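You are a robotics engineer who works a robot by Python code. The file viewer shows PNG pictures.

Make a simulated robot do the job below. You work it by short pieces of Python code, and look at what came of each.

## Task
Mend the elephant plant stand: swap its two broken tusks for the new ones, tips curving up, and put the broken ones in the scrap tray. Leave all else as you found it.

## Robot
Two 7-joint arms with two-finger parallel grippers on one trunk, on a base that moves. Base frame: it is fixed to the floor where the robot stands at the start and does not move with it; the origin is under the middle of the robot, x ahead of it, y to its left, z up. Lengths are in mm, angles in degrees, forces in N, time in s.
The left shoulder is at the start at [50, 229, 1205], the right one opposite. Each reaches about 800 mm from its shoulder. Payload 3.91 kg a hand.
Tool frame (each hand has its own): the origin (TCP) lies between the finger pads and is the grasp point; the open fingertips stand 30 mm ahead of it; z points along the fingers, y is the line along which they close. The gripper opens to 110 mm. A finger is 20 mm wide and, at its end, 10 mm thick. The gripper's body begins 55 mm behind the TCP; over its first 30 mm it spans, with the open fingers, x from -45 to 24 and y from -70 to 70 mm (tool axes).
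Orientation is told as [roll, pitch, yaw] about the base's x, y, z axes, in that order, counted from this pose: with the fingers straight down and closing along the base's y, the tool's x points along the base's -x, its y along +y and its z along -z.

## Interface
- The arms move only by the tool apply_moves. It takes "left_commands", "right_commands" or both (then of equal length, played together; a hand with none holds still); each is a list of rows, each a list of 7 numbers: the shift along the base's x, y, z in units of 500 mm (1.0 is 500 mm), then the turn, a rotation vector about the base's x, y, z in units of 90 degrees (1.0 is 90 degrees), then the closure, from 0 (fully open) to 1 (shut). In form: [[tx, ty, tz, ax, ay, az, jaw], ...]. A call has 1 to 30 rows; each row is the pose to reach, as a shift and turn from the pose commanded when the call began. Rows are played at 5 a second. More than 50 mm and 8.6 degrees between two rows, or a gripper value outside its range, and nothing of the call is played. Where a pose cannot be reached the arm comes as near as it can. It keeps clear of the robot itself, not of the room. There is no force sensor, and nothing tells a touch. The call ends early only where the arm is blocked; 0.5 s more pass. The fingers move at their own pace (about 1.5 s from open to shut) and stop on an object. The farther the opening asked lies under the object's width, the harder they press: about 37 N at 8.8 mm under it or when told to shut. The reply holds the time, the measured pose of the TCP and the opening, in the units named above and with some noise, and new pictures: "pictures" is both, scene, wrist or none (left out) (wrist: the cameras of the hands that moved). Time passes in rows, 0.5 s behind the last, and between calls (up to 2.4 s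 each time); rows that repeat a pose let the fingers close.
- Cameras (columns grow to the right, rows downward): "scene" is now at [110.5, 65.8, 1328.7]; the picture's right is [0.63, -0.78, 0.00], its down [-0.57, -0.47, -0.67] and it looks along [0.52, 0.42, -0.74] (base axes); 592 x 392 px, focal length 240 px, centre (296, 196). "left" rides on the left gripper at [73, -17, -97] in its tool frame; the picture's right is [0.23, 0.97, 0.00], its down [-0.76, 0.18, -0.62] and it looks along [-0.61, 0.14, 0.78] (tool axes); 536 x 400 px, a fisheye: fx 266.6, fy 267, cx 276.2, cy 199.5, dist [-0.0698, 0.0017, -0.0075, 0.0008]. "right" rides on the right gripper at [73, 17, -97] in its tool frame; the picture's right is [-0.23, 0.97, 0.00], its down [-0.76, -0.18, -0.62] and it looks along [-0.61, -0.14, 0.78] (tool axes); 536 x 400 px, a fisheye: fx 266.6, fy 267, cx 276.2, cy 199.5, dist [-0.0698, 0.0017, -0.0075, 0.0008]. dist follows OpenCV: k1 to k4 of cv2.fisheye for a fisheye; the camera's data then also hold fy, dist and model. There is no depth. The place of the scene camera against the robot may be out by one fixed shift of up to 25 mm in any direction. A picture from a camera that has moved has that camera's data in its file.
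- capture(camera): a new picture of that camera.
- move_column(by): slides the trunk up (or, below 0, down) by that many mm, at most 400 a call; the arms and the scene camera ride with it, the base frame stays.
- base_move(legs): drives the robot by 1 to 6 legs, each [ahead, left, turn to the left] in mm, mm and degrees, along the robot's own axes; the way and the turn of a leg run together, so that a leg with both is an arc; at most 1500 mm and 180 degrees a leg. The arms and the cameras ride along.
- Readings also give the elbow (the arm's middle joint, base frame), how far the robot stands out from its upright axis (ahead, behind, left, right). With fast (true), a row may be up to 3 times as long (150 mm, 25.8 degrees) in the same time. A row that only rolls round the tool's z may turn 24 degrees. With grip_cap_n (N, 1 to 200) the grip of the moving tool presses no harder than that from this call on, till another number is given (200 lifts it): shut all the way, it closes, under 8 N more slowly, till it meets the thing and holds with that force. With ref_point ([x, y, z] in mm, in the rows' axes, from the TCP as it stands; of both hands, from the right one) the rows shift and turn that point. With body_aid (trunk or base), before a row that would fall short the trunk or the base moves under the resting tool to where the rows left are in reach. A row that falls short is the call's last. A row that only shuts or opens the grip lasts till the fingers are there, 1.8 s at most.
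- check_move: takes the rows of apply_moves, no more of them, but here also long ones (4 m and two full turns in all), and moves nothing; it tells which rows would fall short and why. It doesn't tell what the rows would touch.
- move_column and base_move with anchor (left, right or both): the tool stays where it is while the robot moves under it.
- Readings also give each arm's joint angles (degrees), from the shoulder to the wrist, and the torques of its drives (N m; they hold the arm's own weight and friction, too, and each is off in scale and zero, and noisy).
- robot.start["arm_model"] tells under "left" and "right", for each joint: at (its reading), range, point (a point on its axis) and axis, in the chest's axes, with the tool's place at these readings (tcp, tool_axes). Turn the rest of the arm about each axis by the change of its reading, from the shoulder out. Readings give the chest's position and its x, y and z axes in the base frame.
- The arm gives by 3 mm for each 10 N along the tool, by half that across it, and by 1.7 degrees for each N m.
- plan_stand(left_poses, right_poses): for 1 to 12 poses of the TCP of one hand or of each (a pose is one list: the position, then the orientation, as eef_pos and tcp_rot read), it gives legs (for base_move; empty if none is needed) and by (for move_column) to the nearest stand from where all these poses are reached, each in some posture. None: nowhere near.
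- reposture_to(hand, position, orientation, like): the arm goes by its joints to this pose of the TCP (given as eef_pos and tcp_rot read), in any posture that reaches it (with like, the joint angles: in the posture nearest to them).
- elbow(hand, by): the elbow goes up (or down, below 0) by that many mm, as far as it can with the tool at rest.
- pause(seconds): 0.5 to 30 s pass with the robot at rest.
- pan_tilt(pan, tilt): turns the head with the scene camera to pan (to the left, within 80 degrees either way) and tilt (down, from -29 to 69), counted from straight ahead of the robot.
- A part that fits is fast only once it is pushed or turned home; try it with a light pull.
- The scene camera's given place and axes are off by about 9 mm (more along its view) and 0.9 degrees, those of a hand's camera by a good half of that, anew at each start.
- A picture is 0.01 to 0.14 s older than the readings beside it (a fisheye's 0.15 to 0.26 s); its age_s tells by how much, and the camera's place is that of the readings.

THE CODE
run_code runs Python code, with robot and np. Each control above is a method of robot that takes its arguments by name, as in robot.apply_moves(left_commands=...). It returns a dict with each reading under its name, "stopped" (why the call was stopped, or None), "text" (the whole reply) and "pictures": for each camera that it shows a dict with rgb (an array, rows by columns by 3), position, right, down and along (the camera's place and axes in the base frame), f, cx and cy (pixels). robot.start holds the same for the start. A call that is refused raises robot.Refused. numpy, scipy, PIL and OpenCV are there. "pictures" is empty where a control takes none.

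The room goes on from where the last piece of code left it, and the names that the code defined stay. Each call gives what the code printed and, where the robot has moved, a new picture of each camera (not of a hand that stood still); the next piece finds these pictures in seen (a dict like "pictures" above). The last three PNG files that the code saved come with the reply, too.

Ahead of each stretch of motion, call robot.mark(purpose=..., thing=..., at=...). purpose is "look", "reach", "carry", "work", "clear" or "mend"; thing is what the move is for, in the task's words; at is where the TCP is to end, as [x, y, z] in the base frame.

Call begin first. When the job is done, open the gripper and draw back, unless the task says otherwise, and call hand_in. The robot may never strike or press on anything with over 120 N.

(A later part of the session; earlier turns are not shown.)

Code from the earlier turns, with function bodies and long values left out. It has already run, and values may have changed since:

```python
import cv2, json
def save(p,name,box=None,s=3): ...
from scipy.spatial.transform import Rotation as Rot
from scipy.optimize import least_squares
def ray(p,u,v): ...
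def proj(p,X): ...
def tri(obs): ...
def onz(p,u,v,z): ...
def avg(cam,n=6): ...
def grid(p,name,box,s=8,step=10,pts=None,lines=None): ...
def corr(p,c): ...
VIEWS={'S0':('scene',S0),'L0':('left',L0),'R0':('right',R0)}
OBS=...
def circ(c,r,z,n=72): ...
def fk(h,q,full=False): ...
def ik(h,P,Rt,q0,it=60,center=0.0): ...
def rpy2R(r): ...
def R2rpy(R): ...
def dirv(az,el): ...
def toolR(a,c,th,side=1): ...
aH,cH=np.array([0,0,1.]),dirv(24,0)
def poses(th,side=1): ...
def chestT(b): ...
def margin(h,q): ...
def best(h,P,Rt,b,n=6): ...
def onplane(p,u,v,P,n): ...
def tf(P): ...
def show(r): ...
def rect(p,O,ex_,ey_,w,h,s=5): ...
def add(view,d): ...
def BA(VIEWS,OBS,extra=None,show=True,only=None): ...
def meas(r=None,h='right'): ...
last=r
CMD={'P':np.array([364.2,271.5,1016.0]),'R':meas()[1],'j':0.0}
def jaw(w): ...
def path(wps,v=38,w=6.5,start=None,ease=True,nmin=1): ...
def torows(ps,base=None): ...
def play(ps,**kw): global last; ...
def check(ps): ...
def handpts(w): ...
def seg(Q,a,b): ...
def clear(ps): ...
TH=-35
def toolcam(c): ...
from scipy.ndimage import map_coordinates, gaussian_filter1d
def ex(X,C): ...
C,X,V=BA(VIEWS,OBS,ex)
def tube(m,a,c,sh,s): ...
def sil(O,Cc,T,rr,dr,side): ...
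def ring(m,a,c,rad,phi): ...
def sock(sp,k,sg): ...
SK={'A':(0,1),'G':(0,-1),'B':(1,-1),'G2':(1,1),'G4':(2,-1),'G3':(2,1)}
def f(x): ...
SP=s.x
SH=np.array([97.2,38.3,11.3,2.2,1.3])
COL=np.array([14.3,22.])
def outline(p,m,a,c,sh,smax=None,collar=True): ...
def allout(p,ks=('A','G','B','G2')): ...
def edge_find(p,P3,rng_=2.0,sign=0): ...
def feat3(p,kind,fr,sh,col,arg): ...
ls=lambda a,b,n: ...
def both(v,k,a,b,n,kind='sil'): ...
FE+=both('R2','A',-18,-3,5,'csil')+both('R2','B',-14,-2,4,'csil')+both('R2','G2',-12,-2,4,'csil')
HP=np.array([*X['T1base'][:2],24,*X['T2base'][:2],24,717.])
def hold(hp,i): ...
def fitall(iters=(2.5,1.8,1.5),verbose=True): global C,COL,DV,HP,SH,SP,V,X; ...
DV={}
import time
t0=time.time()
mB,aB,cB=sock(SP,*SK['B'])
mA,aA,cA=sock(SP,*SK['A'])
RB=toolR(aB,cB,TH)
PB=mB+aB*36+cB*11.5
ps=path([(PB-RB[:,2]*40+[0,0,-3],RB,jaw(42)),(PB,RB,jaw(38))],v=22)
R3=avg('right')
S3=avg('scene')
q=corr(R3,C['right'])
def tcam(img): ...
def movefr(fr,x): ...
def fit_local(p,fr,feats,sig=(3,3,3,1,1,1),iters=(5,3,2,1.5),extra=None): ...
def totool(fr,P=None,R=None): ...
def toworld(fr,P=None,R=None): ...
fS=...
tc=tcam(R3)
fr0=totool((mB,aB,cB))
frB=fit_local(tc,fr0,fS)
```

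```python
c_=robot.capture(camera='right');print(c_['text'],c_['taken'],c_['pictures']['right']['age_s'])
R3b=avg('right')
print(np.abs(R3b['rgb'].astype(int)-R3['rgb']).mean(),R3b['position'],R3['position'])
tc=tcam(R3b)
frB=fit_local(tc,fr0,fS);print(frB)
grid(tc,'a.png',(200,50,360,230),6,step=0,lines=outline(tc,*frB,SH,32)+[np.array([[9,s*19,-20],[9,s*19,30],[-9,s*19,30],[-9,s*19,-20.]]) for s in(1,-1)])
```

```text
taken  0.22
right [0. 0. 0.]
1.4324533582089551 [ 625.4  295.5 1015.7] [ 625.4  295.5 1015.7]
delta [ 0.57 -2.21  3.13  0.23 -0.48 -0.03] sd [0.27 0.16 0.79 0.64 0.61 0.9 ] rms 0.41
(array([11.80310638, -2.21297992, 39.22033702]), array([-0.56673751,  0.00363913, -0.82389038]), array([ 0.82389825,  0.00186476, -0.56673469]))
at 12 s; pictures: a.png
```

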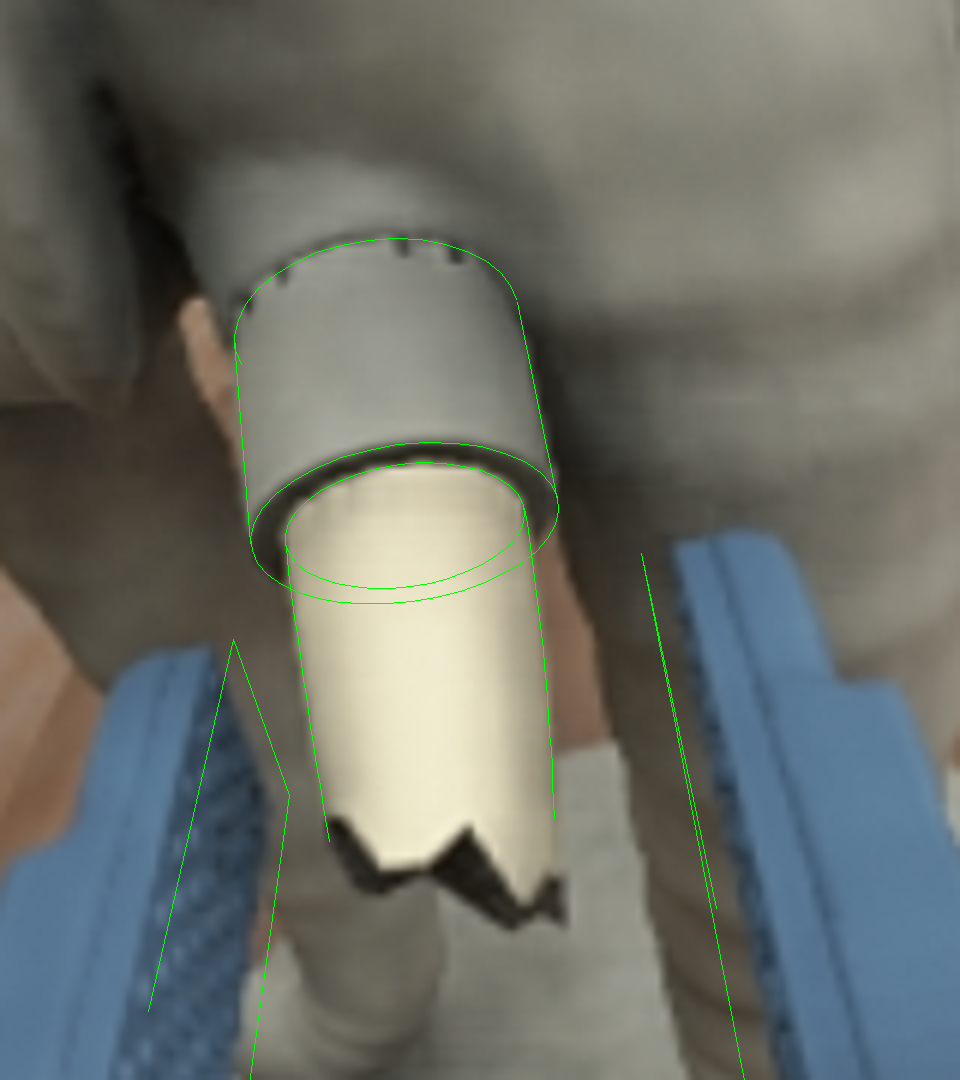

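```python
def settle(t=.5):
    global last
    last=robot.pause(seconds=t);P,R=meas();print('t',last['time_s'],'P',P,'err',(P-CMD['P']).round(1),np.degrees(Rot.from_matrix(R@CMD['R'].T).as_rotvec()).round(2),'w',last['right_grip_width'],'tau',last['right_joint torques'])
settle()
R3=avg('right');S3=avg('scene')
tc=tcam(R3)
frB=fit_local(tc,fr0,fS);print(frB)
def pads(w): return [np.array([[9,s*w/2,-20],[9,s*w/2,30],[-9,s*w/2,30],[-9,s*w/2,-20.]]) for s in(1,-1)]
grid(tc,'a.png',(200,50,360,230),6,step=0,lines=outline(tc,*frB,SH,32)+pads(last['right_grip_width']))
```

```text
t 12.6 P [561.1 356.9 932.5] err [0.4 0.5 0. ] [ 0.05 -0.02  0.05] w 38.1 tau [16.82, -0.17, 3.67, 2.89, 0.93, -0.32, -0.01]
right [0. 0. 0.]
scene [0. 0. 0.]
delta [-0.08 -2.13  2.75  0.12 -0.58 -0.04] sd [0.27 0.16 0.79 0.64 0.61 0.89] rms 0.35
(array([11.14853629, -2.12658654, 38.83115342]), array([-0.56525305,  0.00205739, -0.824915  ]), array([ 8.24917295e-01,  5.97427631e-04, -5.65253129e-01]))
at 13 s; pictures: scene, a.png
```

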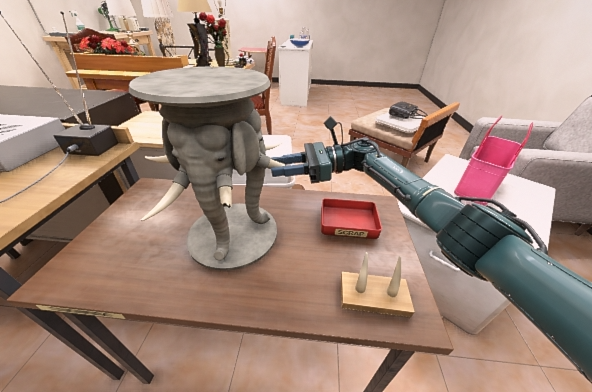

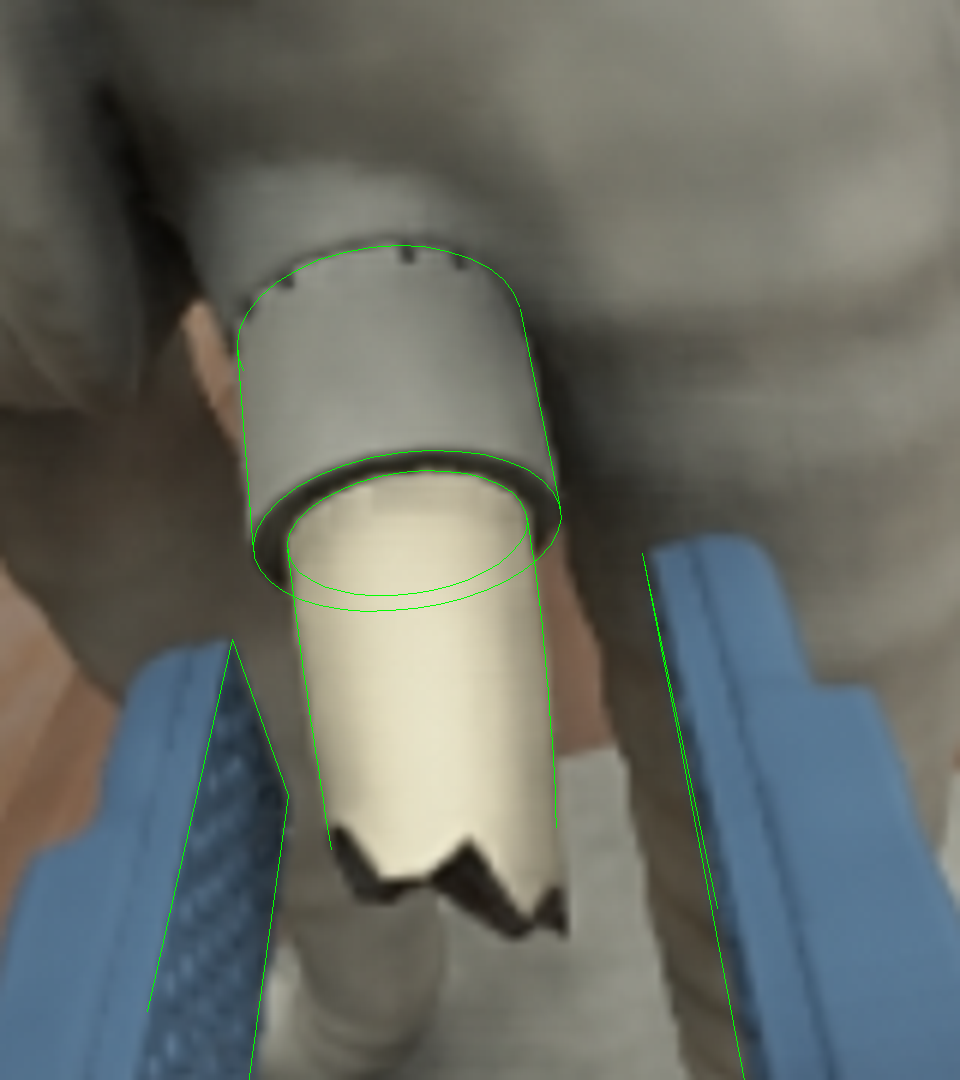

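```python
grid(R3,'a.png',(355,45,515,175),7,step=10)
grid(R3,'b.png',(225,125,335,205),10,step=5)
grid(R3,'c.png',(125,85,205,165),10,step=5)
```

```text
at 13 s; pictures: a.png, b.png, c.png
```

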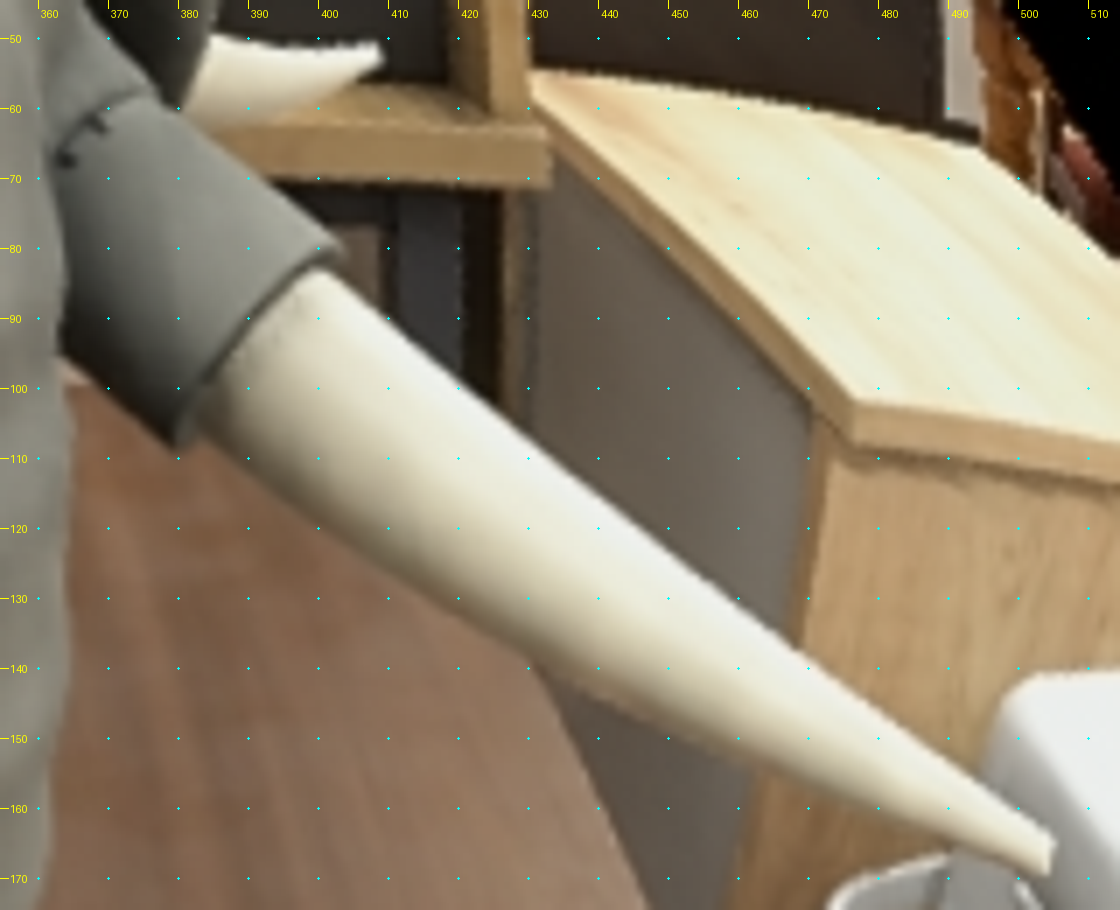

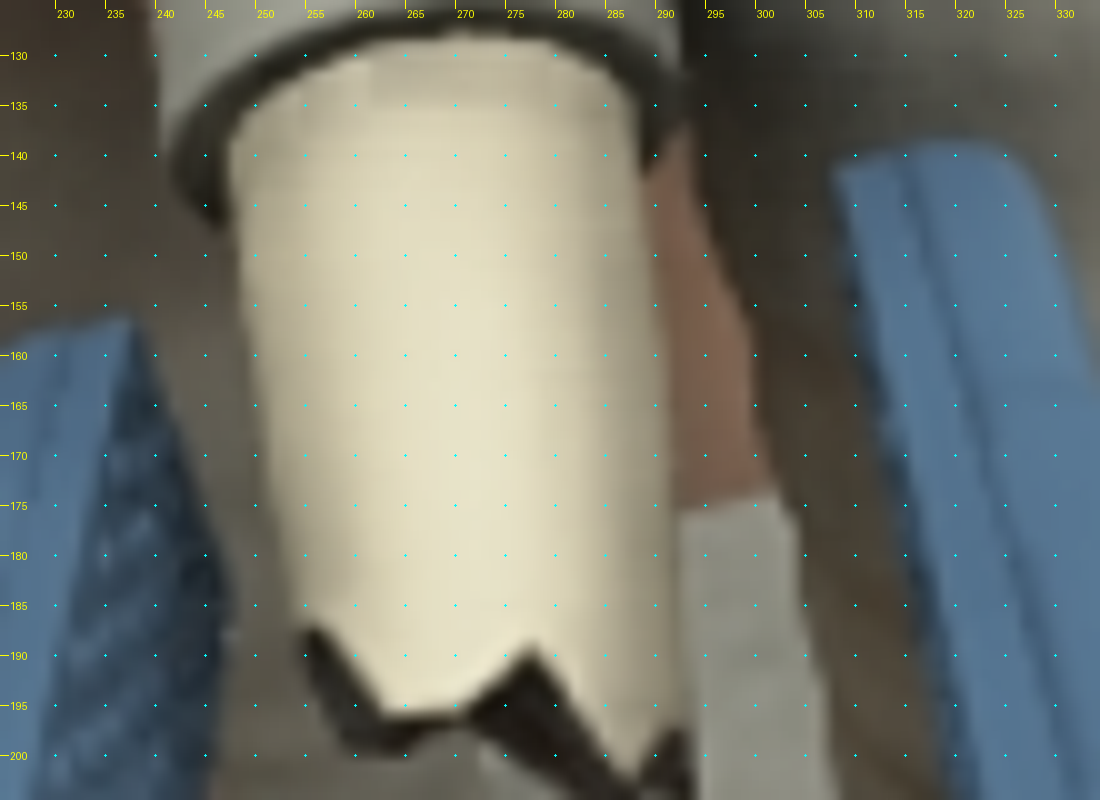

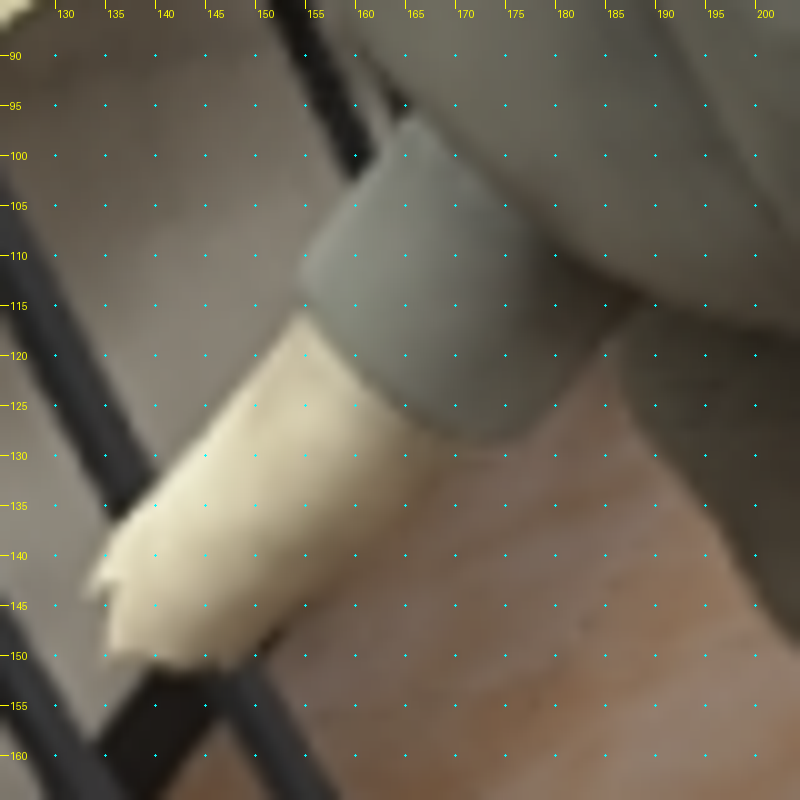

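```python
FING=[([9,55,30],(371,130.5)),([-9,55,30],(372,159)),([9,-55,30],(182,170.5)),([-9,-55,30],(193.5,193)),([9,19.05,30],(307.7,141)),([9,-19.05,30],(238,156)),([-9,-19.05,30],(248,183))]
VS={'R2':np.array([2.5,2.5,2.5,.6,.6,.6])}
def fitall(iters=(2.5,1.8,1.5),verbose=True):
    global SP,SH,COL,HP,C,V,DV,X
    cams=['scene','left','right'];vs=list(VIEWS)
    names=[n for n in OBS if len(OBS[n])>1 and n[0] in 'ct']
    sig={'scene':[14,14,16,.6,.6,.6],'left':[3,3,5,.35,.35,.35],'right':[3,3,4,.35,.35,.35]}
    n1=22;n2=n1+18;n3=n2+6*len(vs)
    x=np.concatenate([SP,SH,COL,HP]+[C[c] for c in cams]+[DV.get(v,np.zeros(6)) for v in vs]+[X[n] for n in names])
    tc0=toolcam(np.zeros(6))
    def un(x):
        Cc={c:x[n1+6*i:n1+6*i+6] for i,c in enumerate(cams)};D={v:x[n2+6*i:n2+6*i+6] for i,v in enumerate(vs)}
        Vv={k:corr(p,Cc[c]+D[k]) for k,(c,p) in VIEWS.items()}
        fr={k:sock(x[:8],*SK[k]) for k in SK};fr['T1']=hold(x[15:22],0);fr['T2']=hold(x[15:22],1)
        return Cc,D,Vv,fr,{n:x[n3+3*i:n3+3*i+3] for i,n in enumerate(names)}
    for rg in iters:
        Cc,D,Vv,fr,Xx=un(x)
        E=[edge_find(Vv[v],feat3(Vv[v],kind,fr[k],x[8:13],x[13:15],arg),rg,{'root':-1 if v[0]=='R' else 0,'rim':1 if (v,k) in RIMS else 0}.get(kind,0)) for v,k,kind,arg in FE]
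        def f(x):
            Cc,D,Vv,fr,Xx=un(x);r=[]
            for (v,k,kind,arg),(e,n,w) in zip(FE,E):
                r.append(((proj(Vv[v],feat3(Vv[v],kind,fr[k],x[8:13],x[13:15],arg)[0])-e)*n).sum(1)*w/(.5 if v[0]=='R' else .9))
            r+=[Cc[c]/np.array(sig[c]) for c in cams]+[D[v]/VS.get(v,np.array([.6,.6,.6,.15,.15,.15])) for v in vs]
            for n in names:
                for v,uv in OBS[n].items(): r.append((proj(Vv[v],Xx[n])-uv)/.6)
            for k in('G','G2','G3','G4','T1','T2'):
                tip=tube(*fr[k],x[8:13],[x[8]])[0][0]
                for v,uv in OBS.get(k+'tip',{}).items(): r.append((proj(Vv[v],tip)-uv)/.7)
            for k in('T1','T2'):
                for v,uv in OBS[k+'base'].items(): r.append((proj(Vv[v],fr[k][0])-uv)/1.)
            r.append([(Xx[a][2]-x[21])/.5 for a in('c1','c2','c3','c4')]+[(x[14]-24.5)/1])
            tc=corr(tc0,Cc['right'])
            for q,uv in FING: r.append((proj(tc,q)-uv)/.7)
            return np.concatenate(r)
        s=least_squares(f,x,loss='soft_l1',f_scale=1.2,max_nfev=8,x_scale='jac');x=s.x
    sd=np.sqrt(np.diag(np.linalg.pinv(s.jac.T@s.jac)))
    SP,SH,COL,HP=x[:8],x[8:13],x[13:15],x[15:22];C,DV,V,fr,Xx=un(x);X.update(Xx)
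    print('SP',SP.round(2),sd[:8].round(2));print('SH',SH.round(2),COL.round(2));print('HP',HP.round(1),sd[15:22].round(1));print({k:v.round(2).tolist() for k,v in C.items()})
    if verbose: print({k:v.round(2).tolist() for k,v in DV.items()})
    for k in 'AB': print(k,[q.round(3) for q in fr[k]])
    print('rms',np.sqrt(np.mean(s.fun**2)))
RIMS={('R2','B'),('R3','B')}
VIEWS['R3']=('right',R3)
add('R3',dict(G2tip=(504.7,167),G4tip=(408.7,52)))
FE+=both('R3','G2',6,90,24)+both('R3','B',4,26,12)+both('R3','A',6,30,8)+both('R3','G2',-18,-2,5,'csil')+both('R3','A',-16,-3,4,'csil')+both('R3','B',-14,-2,4,'csil')
FE+=[('R3','B','root',ls(-75,75,15)),('R3','B','rim',ls(-70,70,13)),('R3','B','back',ls(-50,50,7)),('R3','G2','root',ls(0,100,7))]
fitall((4,2.5,1.8,1.5))
tc=tcam(R3);frB=fit_local(tc,totool(sock(SP,*SK['B'])),fS);print(frB)
grid(V['R3'],'a.png',(125,45,515,215),4,step=0,lines=allout(V['R3'],('A','B','G2')))
```

```text
SP [481.51 481.95 205.16 100.3   46.28 940.48  19.56  28.44] [0.78 0.97 0.16 0.35 0.24 0.86 0.19 0.24]
SH [94.45 37.2  11.29  1.16  1.57] [14.59 24.12]
HP [492.1 108.9  23.4 519.9  44.4  25.  724.2] [1.1 0.9 1.2 1.3 1.  1.3 2. ]
{'scene': [1.82, 7.58, -5.72, 0.36, 0.24, -1.47], 'left': [4.13, -2.2, 14.31, -0.01, -0.08, -0.47], 'right': [0.63, -0.08, -1.11, -0.12, -0.12, 0.2]}
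{'S0': [0.13, 0.1, 1.16, 0.03, -0.03, -0.07], 'L0': [0.11, -0.08, 0.08, -0.0, -0.01, -0.06], 'R0': [0.38, 0.09, 0.02, -0.11, 0.2, 0.05], 'S1': [-0.03, -0.05, -0.29, -0.02, 0.03, 0.02], 'R1': [0.19, -0.25, -0.46, -0.0, 0.01, -0.08], 'S2': [-0.1, -0.03, -0.4, 0.0, 0.01, 0.0], 'R2': [-1.52, -1.15, 2.29, 0.07, 0.02, -0.17], 'R3': [0.2, 0.66, -0.8, 0.04, -0.09, 0.1]}
A [array([410.4  , 397.417, 940.483]), array([-0.625, -0.619, -0.476]), array([-0.338, -0.335,  0.879])]
B [array([537.391, 386.656, 940.483]), array([ 0.512, -0.715, -0.476]), array([ 0.277, -0.387,  0.879])]
rms 0.6407756285500574
delta [-0.53 -0.58  0.67 -0.02 -0.05  0.04] sd [0.26 0.16 0.77 0.64 0.59 0.89] rms 0.33
(array([11.6920416 , -2.04459386, 37.71580399]), array([-0.57098096,  0.00140481, -0.8209621 ]), array([ 0.82096315,  0.00157894, -0.57097899]))
at 13 s; pictures: a.png
```

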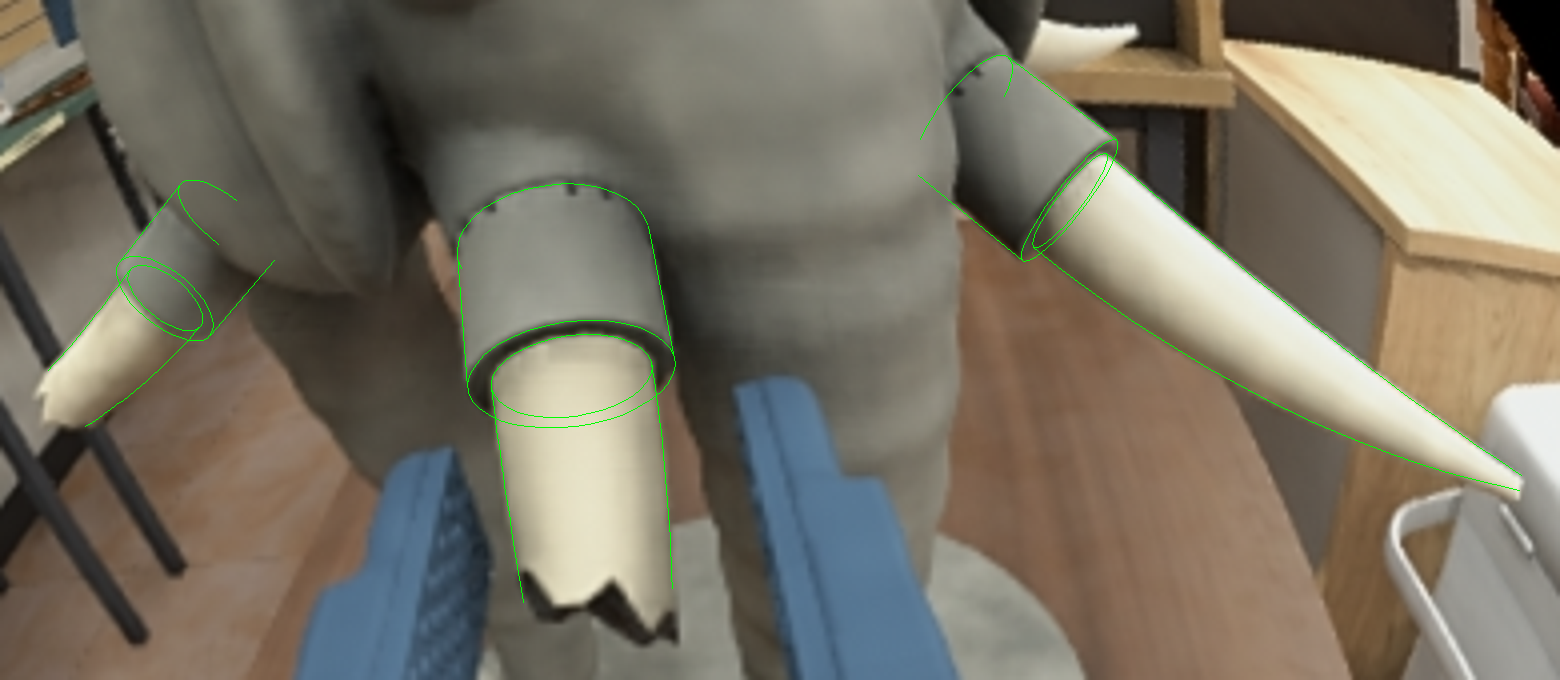

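```python
mB,aB,cB=sock(SP,*SK['B']);mBc=toworld(frB)[0];print(mBc)
RB=toolR(aB,cB,TH);PB=mBc+aB*35+cB*11.5
robot.mark(purpose='reach',thing='broken tusk on the right head',at=PB.round().tolist())
play([(PB,RB,jaw(34)),(PB,RB,jaw(28)),(PB,RB,1.0)],grip_cap_n=200)
def standshift(Sa,Sb,box=(128,62,200,108)):
    a=cv2.cvtColor(Sa['rgb'],cv2.COLOR_RGB2GRAY).astype(np.float32);b=cv2.cvtColor(Sb['rgb'],cv2.COLOR_RGB2GRAY).astype(np.float32)
    out=[]
    for bx in (box,(184,222,280,272),(55,110,120,160),(285,30,400,110)):
        T=a[bx[1]:bx[3],bx[0]:bx[2]];W=np.array([[1,0,bx[0]],[0,1,bx[1]]],np.float32)
        try: cc,W=cv2.findTransformECC(T,b,W,cv2.MOTION_TRANSLATION,(3,60,1e-5),None,3);out.append((W[:,2]-bx[:2]).round(2).tolist())
        except Exception as e: out.append(None)
    print('px shift top,base,bg1,bg2',out)
standshift(S3,avg('scene',3))
robot.mark(purpose='work',thing='broken tusk on the right head',at=(PB+aB*45).round().tolist())
play([(PB+aB*d,RB,1.0) for d in(2,4,6,8)])
settle()
R4=avg('right',3);S4=avg('scene',3);standshift(S3,S4)
grid(R4,'a.png',(200,50,360,230),5,step=0)
```

```text
[536.56255474 386.81541007 939.87789315]
t 13.6 P [558.2 356.6 932.3] err [ 0.5 -0.7 -1. ] rot err [0.  0.1 0.1] w 20.3 q [67.6, 13.8, -56.5, 37.5, -40.9, 73.1, -89.7] tau [16.77, -1.11, 3.56, 3.15, 0.79, -0.07, -0.04] chest [32.9, 20.9, 1080.9]
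scene [0. 0. 0.]
px shift top,base,bg1,bg2 [[0.05, -0.03], [-0.01, 0.03], [-0.06, -0.05], [-0.02, -0.05]]
t 14.9 P [563.3 351.9 927.6] err [ 1.5  0.3 -1.9] rot err [0.06 0.02 0.  ] w 20.3 q [67.4, 14.2, -56.3, 36.8, -40.8, 74.0, -90.5] tau [16.95, -0.58, 3.86, 3.02, 0.86, -0.28, 0.0] chest [32.7, 20.8, 1080.9]
t 15.4 P [563.1 352.3 927.8] err [ 1.3  0.7 -1.7] [0.06 0.03 0.  ] w 20.3 tau [16.67, -1.12, 3.95, 3.17, 0.89, -0.24, -0.01]
right [0. 0. 0.]
scene [0. 0. 0.]
px shift top,base,bg1,bg2 [[-0.0, -0.02], [-0.0, -0.01], [-0.03, -0.0], [-0.02, -0.02]]
at 15 s; pictures: scene, right, a.png
```

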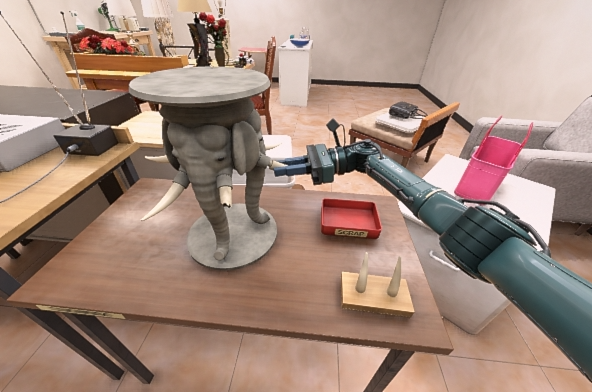

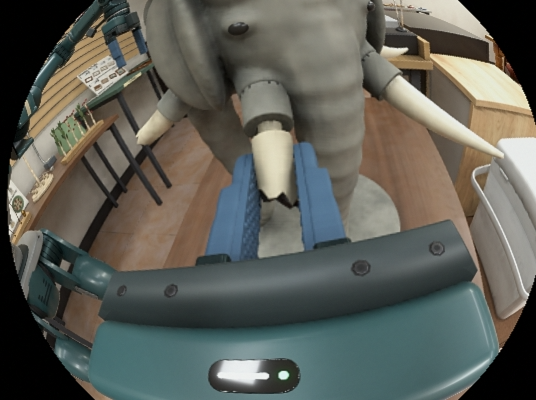

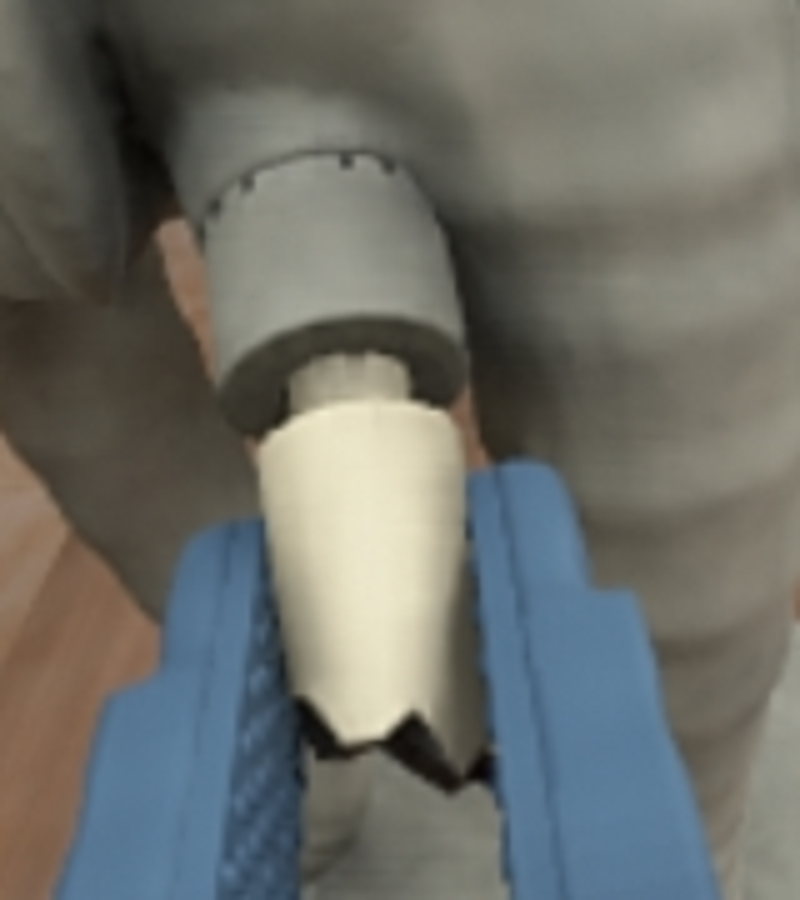

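```python
play([(PB+aB*d,RB,1.0) for d in(12,17,23,30,37,43,46)])
settle()
R5=avg('right');S5=avg('scene');standshift(S3,S5)
grid(R5,'a.png',(215,40,335,215),6,step=10)
grid(S5,'b.png',(250,130,350,195),10,step=0)
```

```text
t 17.0 P [581.5 325.  911.2] err [ 0.3  0.6 -0.2] rot err [ 0.16  0.06 -0.09] w 20.3 q [66.7, 15.5, -55.6, 32.6, -40.3, 78.6, -94.0] tau [16.3, 0.44, 4.03, 3.17, 0.94, -0.11, -0.05] chest [32.8, 20.8, 1080.9]
t 17.5 P [581.5 324.9 911.1] err [ 0.3  0.5 -0.3] [0.13 0.09 0.1 ] w 20.3 tau [16.18, 0.44, 3.95, 3.11, 0.89, -0.23, -0.02]
right [0. 0. 0.]
scene [0. 0. 0.]
px shift top,base,bg1,bg2 [[0.01, -0.03], [-0.02, -0.05], [-0.01, -0.01], [-0.03, -0.03]]
at 18 s; pictures: scene, right, a.png, b.png
```

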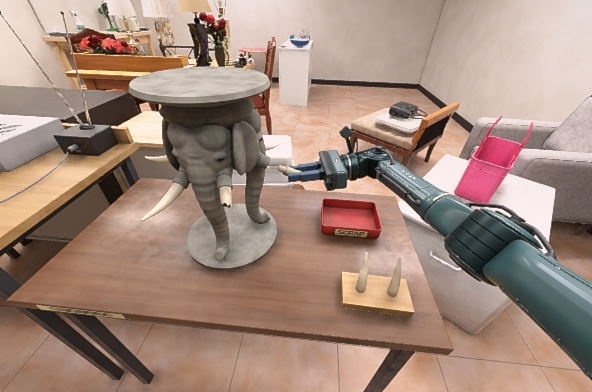

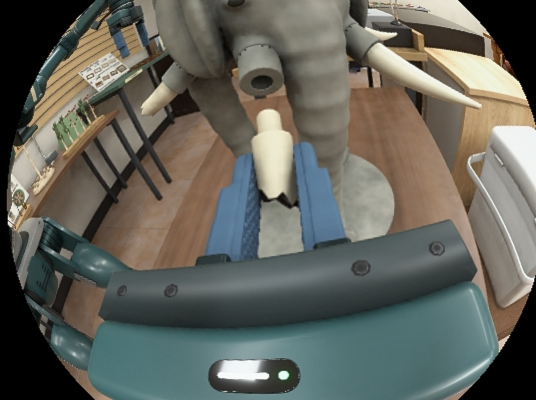

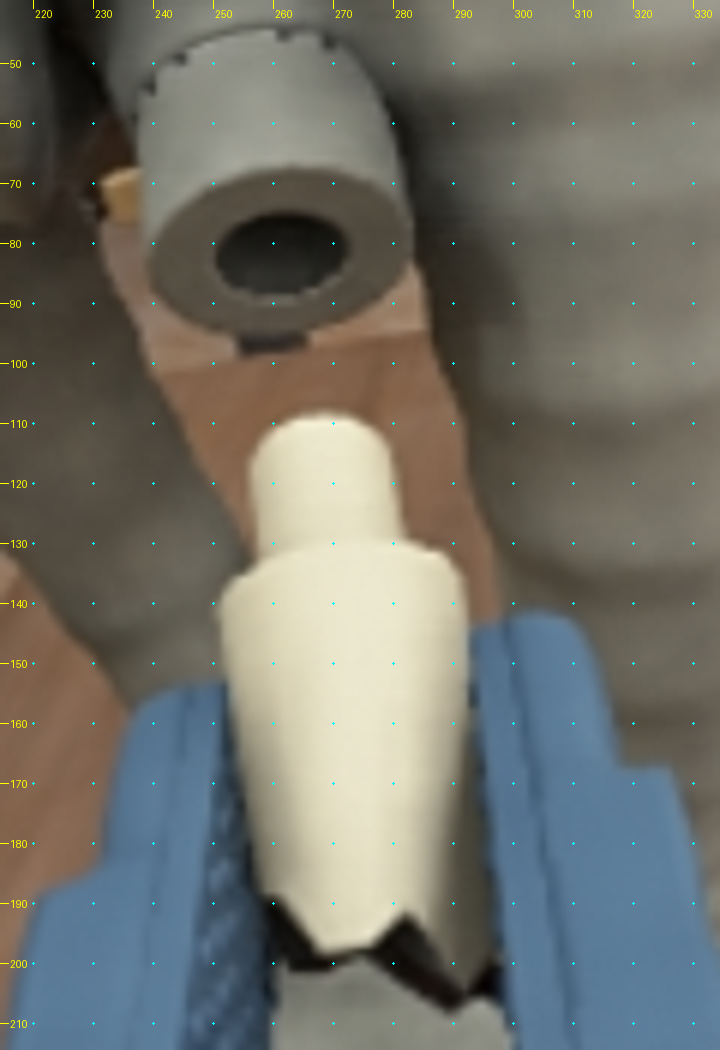

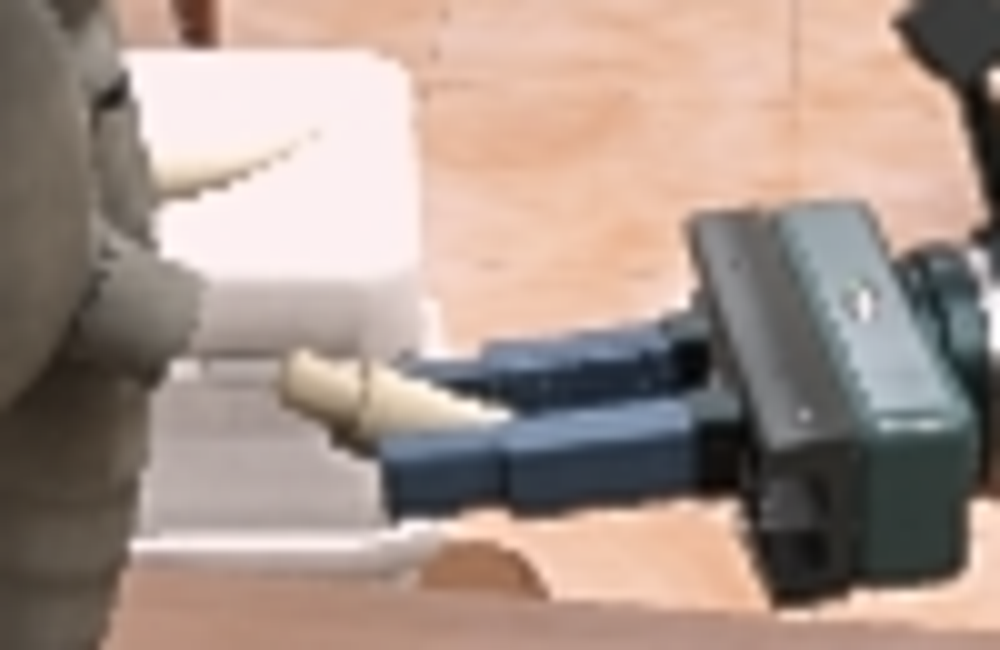

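```python
PEG=np.array([6.8,18.,7.3])  # peg radius, length, bore radius
_f3=feat3
def feat3(p,kind,fr,sh,col,arg):
    m,a,c=fr
    if kind=='bore': return ring(m,a,c,PEG[2],arg)
    if kind=='psil':
        ss=np.asarray(arg[1],float);return sil(p['position'],m+np.outer(ss,a),np.tile(a,(len(ss),1)),np.full(len(ss),PEG[0]),0*ss,arg[0])
    if kind=='pend': return ring(m-a*PEG[1],a,c,PEG[0],arg)
    return _f3(p,kind,fr,sh,col,arg)
fK=[('rim',ls(-70,70,13),1),('rim',ls(120,240,9),1),('bore',ls(0,345,24),1),('back',ls(-50,50,7),0),('csil',(1,ls(-16,-2,4)),0),('csil',(-1,ls(-16,-2,4)),0)]
fT_=[('sil',(1,ls(1,8,5)),-1),('sil',(-1,ls(1,8,5)),-1),('sil',(-1,ls(10,22,5)),-1),('sil',(1,ls(10,22,5)),0),('root',ls(45,75,4),-1),('root',ls(-75,-45,4),-1),('psil',(1,ls(-15,-7,5)),-1),('psil',(-1,ls(-15,-7,5)),-1),('pend',ls(-70,70,11),-1)]
tc=tcam(R5)
sk5=fit_local(tc,totool((mBc,aB,cB)),fK,iters=(3,2,1.5));print('socket',sk5,toworld(sk5)[0])
st5=fit_local(tc,totool((mBc+46*aB,aB,cB)),fT_,sig=(1.5,1.5,1.5,2,2,2),iters=(3,2,1.5));print('stump',st5)
def pegout(p,fr):
    m,a,c=fr
    return [feat3(p,'psil',fr,SH,COL,(s,[-PEG[1],0]))[0] for s in(1,-1)]+[ring(m-a*PEG[1],a,c,PEG[0],ls(0,360,37))[0]]
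def sockout(p,fr):
    m,a,c=fr;return [ring(m,a,c,r_,ls(0,360,37))[0] for r_ in(PEG[2],COL[0])]+[ring(m-a*COL[1],a,c,COL[0],ls(-90,90,19))[0]]+[feat3(p,'csil',fr,SH,COL,(s,[-COL[1],0]))[0] for s in(1,-1)]
grid(tc,'a.png',(225,40,325,215),7,step=0,lines=sockout(tc,sk5)+pegout(tc,st5)+outline(tc,*st5,SH,30,False))
q=corr(S5,C['scene']+DV['S2']);grid(q,'b.png',(250,130,350,195),10,step=0,lines=sockout(q,toworld(sk5))+pegout(q,toworld(st5))+outline(q,*toworld(st5),SH,30,False)+[CMD['P']+x@CMD['R'].T for x in pads(20.3)])
for kind,fr,arg,sg in [('bore',sk5,ls(0,330,12),1),('psil',st5,(1,ls(-15,-7,3)),-1),('psil',st5,(-1,ls(-15,-7,3)),-1),('pend',st5,ls(-70,70,7),-1)]:
    P3=feat3(tc,kind,fr,SH,COL,arg);e,n,w=edge_find(tc,P3,2,sg);print(kind,((e-proj(tc,P3[0]))*n).sum(1).round(1))
```

```text
delta [-0.37 -1.04  3.24 -0.09  0.79  0.06] sd [0.18 0.13 0.93 0.75 0.54 0.89] rms 0.47
socket (array([36.6703327 , -1.03978544, 76.19012528]), array([-0.58478577, -0.00185922, -0.81118564]), array([ 8.11187032e-01,  9.71668376e-06, -5.84786798e-01])) [533.8664665  388.79530655 939.14067392]
delta [ 0.08 -0.03  1.22  0.56 -3.28 -0.2 ] sd [0.29 0.12 0.8  1.08 0.95 1.71] rms 0.48
stump (array([ 1.07397556e+01, -3.20964258e-02,  3.64893484e+01]), array([-0.52575438,  0.01011564, -0.85057628]), array([ 0.85063029,  0.00245342, -0.52575859]))
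bore [ 0.   0.2  0.1 -0.2 -0.2 -0.4 -0.2 -0.5 -0.2  0.   0.1 -0.2]
psil [0.1 0.3 0.3]
psil [ 0.3 -0.1  0.6]
pend [-0.3 -0.2  0.   0.1  0.1 -0.2 -0.2]
at 18 s; pictures: a.png, b.png
```

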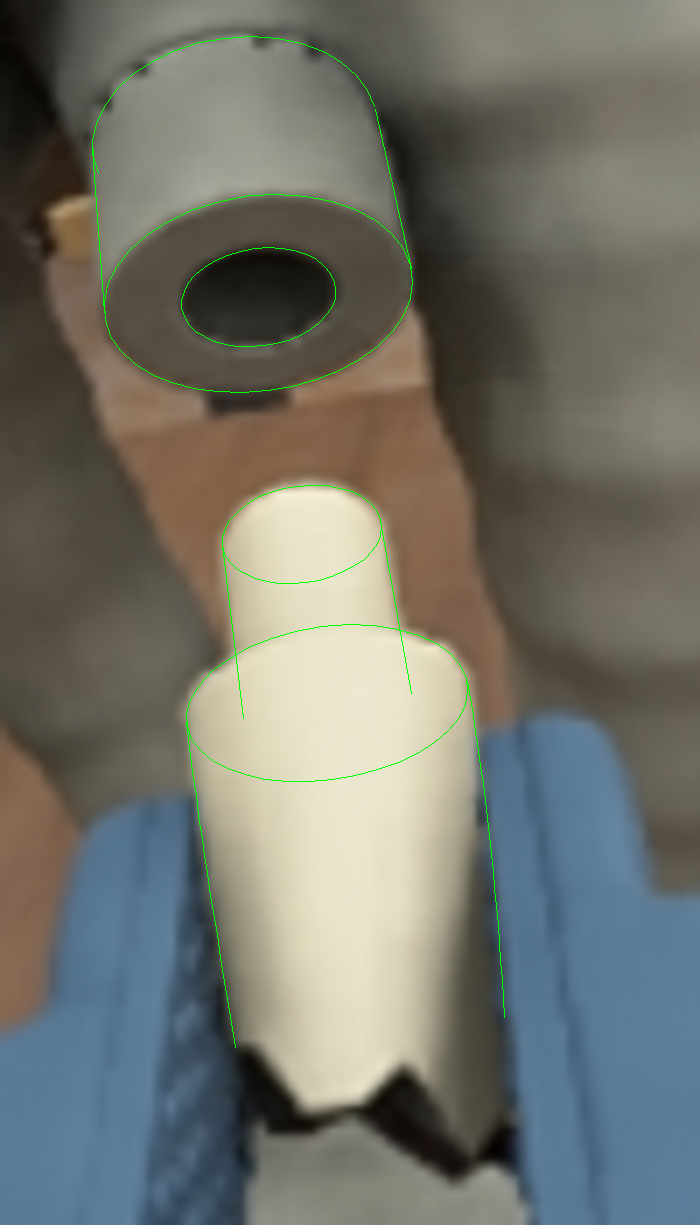

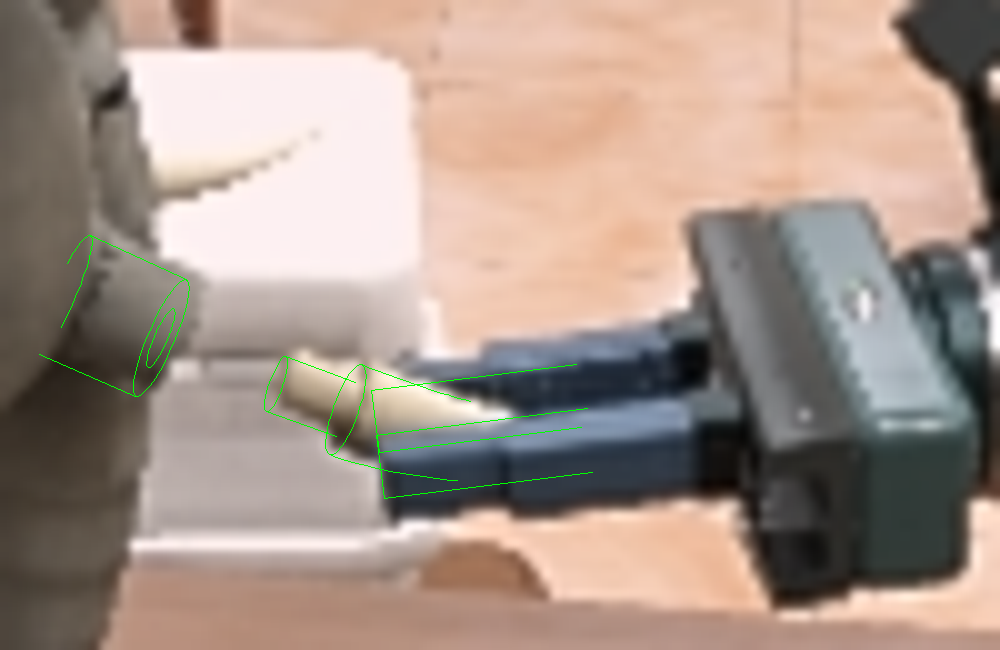

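```python
VIEWS['R5']=('right',R5);RIMS.add(('R5','B'))
FE+=both('R5','G2',6,90,20)+both('R5','A',6,30,8)+both('R5','G2',-16,-2,5,'csil')+both('R5','A',-16,-3,4,'csil')+both('R5','B',-16,-2,5,'csil')
FE+=[('R5','B','rim',ls(-70,70,13)),('R5','B','rim',ls(105,165,5)),('R5','B','rim',ls(200,255,5)),('R5','B','back',ls(-50,50,7)),('R5','G2','root',ls(0,100,7))]
VIEWS['S5']=('scene',S5)
FE+=both('S5','B',-14,-2,4,'csil')+both('S5','G',6,90,12)+both('S5','A',6,30,4)
add('S5',dict(c1=(342.3,302.3),c2=(413.8,311.5),c3=(405.3,278.5),c4=(341.2,271.2)))
fitall((3,2,1.5),False)
mB,aB,cB=sock(SP,*SK['B']);mA,aA,cA=sock(SP,*SK['A'])
PEG[:]=[6.9,16.5,7.15]
tc=tcam(R5)
sk5=fit_local(tc,totool((mBc,aB,cB)),fK,iters=(3,2,1.5));print('socket',toworld(sk5)[0])
st5=fit_local(tc,totool((mBc+46*aB,aB,cB)),fT_,sig=(1.5,1.5,1.5,2,2,2),iters=(3,2,1.5));print('stump',st5)
tc=tcam(R3);print('R3 socket',toworld(fit_local(tc,frB,fS),PB*0+np.array([560.7,356.4,932.5]),RB)[0])
Sx=V['S2']
tr=np.array([onz(Sx,*uv,737) for uv in[(322,198.3),(374.5,201.7),(381,229.5),(320.7,225.5)]]);print(tr,tr.mean(0))
print(X['tabNR'],X['trayFR'])
```

```text
SP [481.22 481.6  205.17 100.1   46.23 940.44  19.54  28.57] [0.64 0.87 0.14 0.32 0.21 0.65 0.18 0.2 ]
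SH [94.34 37.71 11.26  0.99  1.61] [14.52 24.08]
HP [491.7 108.6  23.1 519.5  44.1  24.7 724.2] [1.1 0.8 1.2 1.2 0.9 1.3 1.9]
{'scene': [1.67, 8.42, -6.12, 0.41, 0.26, -1.49], 'left': [3.94, -2.29, 14.74, 0.02, -0.11, -0.47], 'right': [0.69, 0.03, -1.08, -0.07, -0.15, 0.23]}
A [array([410.299, 397.18 , 940.437]), array([-0.624, -0.618, -0.478]), array([-0.34 , -0.337,  0.878])]
B [array([536.99 , 386.485, 940.437]), array([ 0.512, -0.714, -0.478]), array([ 0.279, -0.389,  0.878])]
rms 0.6532589394353664
delta [-0.12 -0.9   2.23 -0.07  0.54  0.05] sd [0.18 0.13 0.91 0.76 0.53 0.89] rms 0.47
socket [534.54537405 388.08332754 939.50843929]
delta [ 0.63 -0.04  1.6   0.04  0.37  0.21] sd [0.29 0.12 0.82 1.12 0.97 1.66] rms 0.52
stump (array([ 1.11991020e+01, -1.06605654e-02,  3.69291329e+01]), array([-0.58076034, -0.00095912, -0.81407402]), array([ 0.81406671,  0.00371514, -0.5807595 ]))
delta [ 0.04 -0.01  0.14  0.02  0.17  0.01] sd [0.26 0.16 0.77 0.64 0.6  0.89] rms 0.33
R3 socket [536.35822934 386.87033796 939.82870974]
[[727.7 317.8 737. ]
 [802.2 166.3 737. ]
 [687.9 115.1 737. ]
 [612.4 266.6 737. ]] [707.55 216.45 737.  ]
[474.29490561 -90.11216601 700.01543024] [792.38350468 167.82600178 739.63215703]
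at 18 s; pictures: none, as the robot has not moved
```

```python
mBc=np.array([536.4,386.8,939.9])
def aim(az,el): # tool pointing along (az,el), camera side up
    z=dirv(az,el);x=dirv(az,el+90);return np.array([x,np.cross(z,x),z]).T
trayC=np.array([707.5,216.5,0]);l3=dirv(114.5,0);f3=dirv(24.5,0)
Rtr=aim(75,-55);Ptr=trayC+l3*32-dirv(75,0)*24+[0,0,743]
ps=path([(np.array([640,262,880.]),aim(105,-18),1),(Ptr+[0,0,55],aim(80,-50),1),(Ptr,Rtr,1)],v=34)
clear(ps);check(ps);print(Ptr)
def simq(ps,h='right'):
    o=np.array(last['chest position']);Rc=np.array(last['chest axes']).T;q=np.array(last[h+'_joint angles'],float);out=[]
    for p,R,j in ps:
        q,ep,er=ik(h,Rc.T@(p-o),Rc.T@R,q,8,.05);q,ep,er=ik(h,Rc.T@(p-o),Rc.T@R,q,20);out.append((q.round().astype(int).tolist(),round(ep),round(er)))
    return out
mT1,_,cT1=hold(HP,0);mT2,_,cT2=hold(HP,1)
RT1=toolR(aH,cT1,TH);RT2=toolR(aH,cT2,TH)
ps2=path([(Ptr+[-5,-5,70],aim(68,-62),jaw(48)),(mT1+aH*150+cT1*65,RT1,jaw(48))],start=ps[-1])
for x in simq(ps+ps2)[::3]:print(x)
clear(ps2);check(ps+ps2)
```

```text
13 rows {'stand': (59, 0), 'table': (13, 12), 'A': (158, 0), 'G': (234, 0), 'G2': (68, 0), 'T1': (64, 12), 'T2': (84, 11), 'B': (4, 0)}
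every row is in reach
[688.01815915 222.43654084 743.        ]
([65, 20, -56, 39, -41, 74, -91], 0, 0)
([60, 34, -59, 58, -47, 55, -80], 0, 0)
([66, 40, -70, 63, -60, 46, -59], 0, 0)
([73, 39, -84, 64, -77, 42, -33], 0, 0)
([70, 34, -89, 58, -86, 40, -22], 0, 0)
([81, 35, -92, 66, -93, 55, -1], 0, 0)
([86, 31, -92, 60, -88, 73, 8], 0, 0)
([88, 27, -93, 55, -81, 88, 17], 0, 0)
([90, 26, -96, 54, -73, 100, 29], 0, 0)
([90, 28, -101, 58, -62, 106, 42], 0, 0)
16 rows {'stand': (146, 10), 'table': (30, 0), 'A': (209, 15), 'G': (312, 15), 'G2': (160, 7), 'T1': (39, 15), 'T2': (48, 15), 'B': (64, 8)}
every row is in reach
at 18 s; pictures: scene
```

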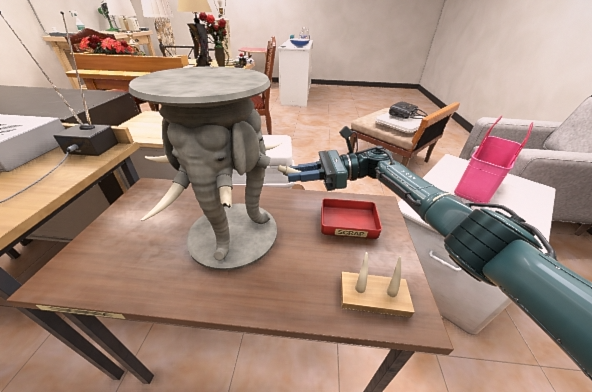

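```python
robot.mark(purpose='carry',thing='broken tusk to the scrap tray',at=Ptr.round().tolist())
play(ps)
R6=avg('right',2);S6=avg('scene',3)
grid(S6,'a.png',(300,150,420,250),8,step=0)
```

```text
t 20.5 P [687.7 223.3 741.1] err [-0.3  0.9 -1.9] rot err [ 0.34 -0.26 -0.02] w 20.2 q [72.3, 33.5, -93.7, 58.1, -82.0, 37.2, -22.8] tau [15.47, 0.97, 5.87, 0.45, -0.05, -0.78, -0.1] chest [33.1, 20.1, 1080.3]
right [0. 0. 0.]
scene [0. 0. 0.]
at 21 s; pictures: scene, right, a.png
```

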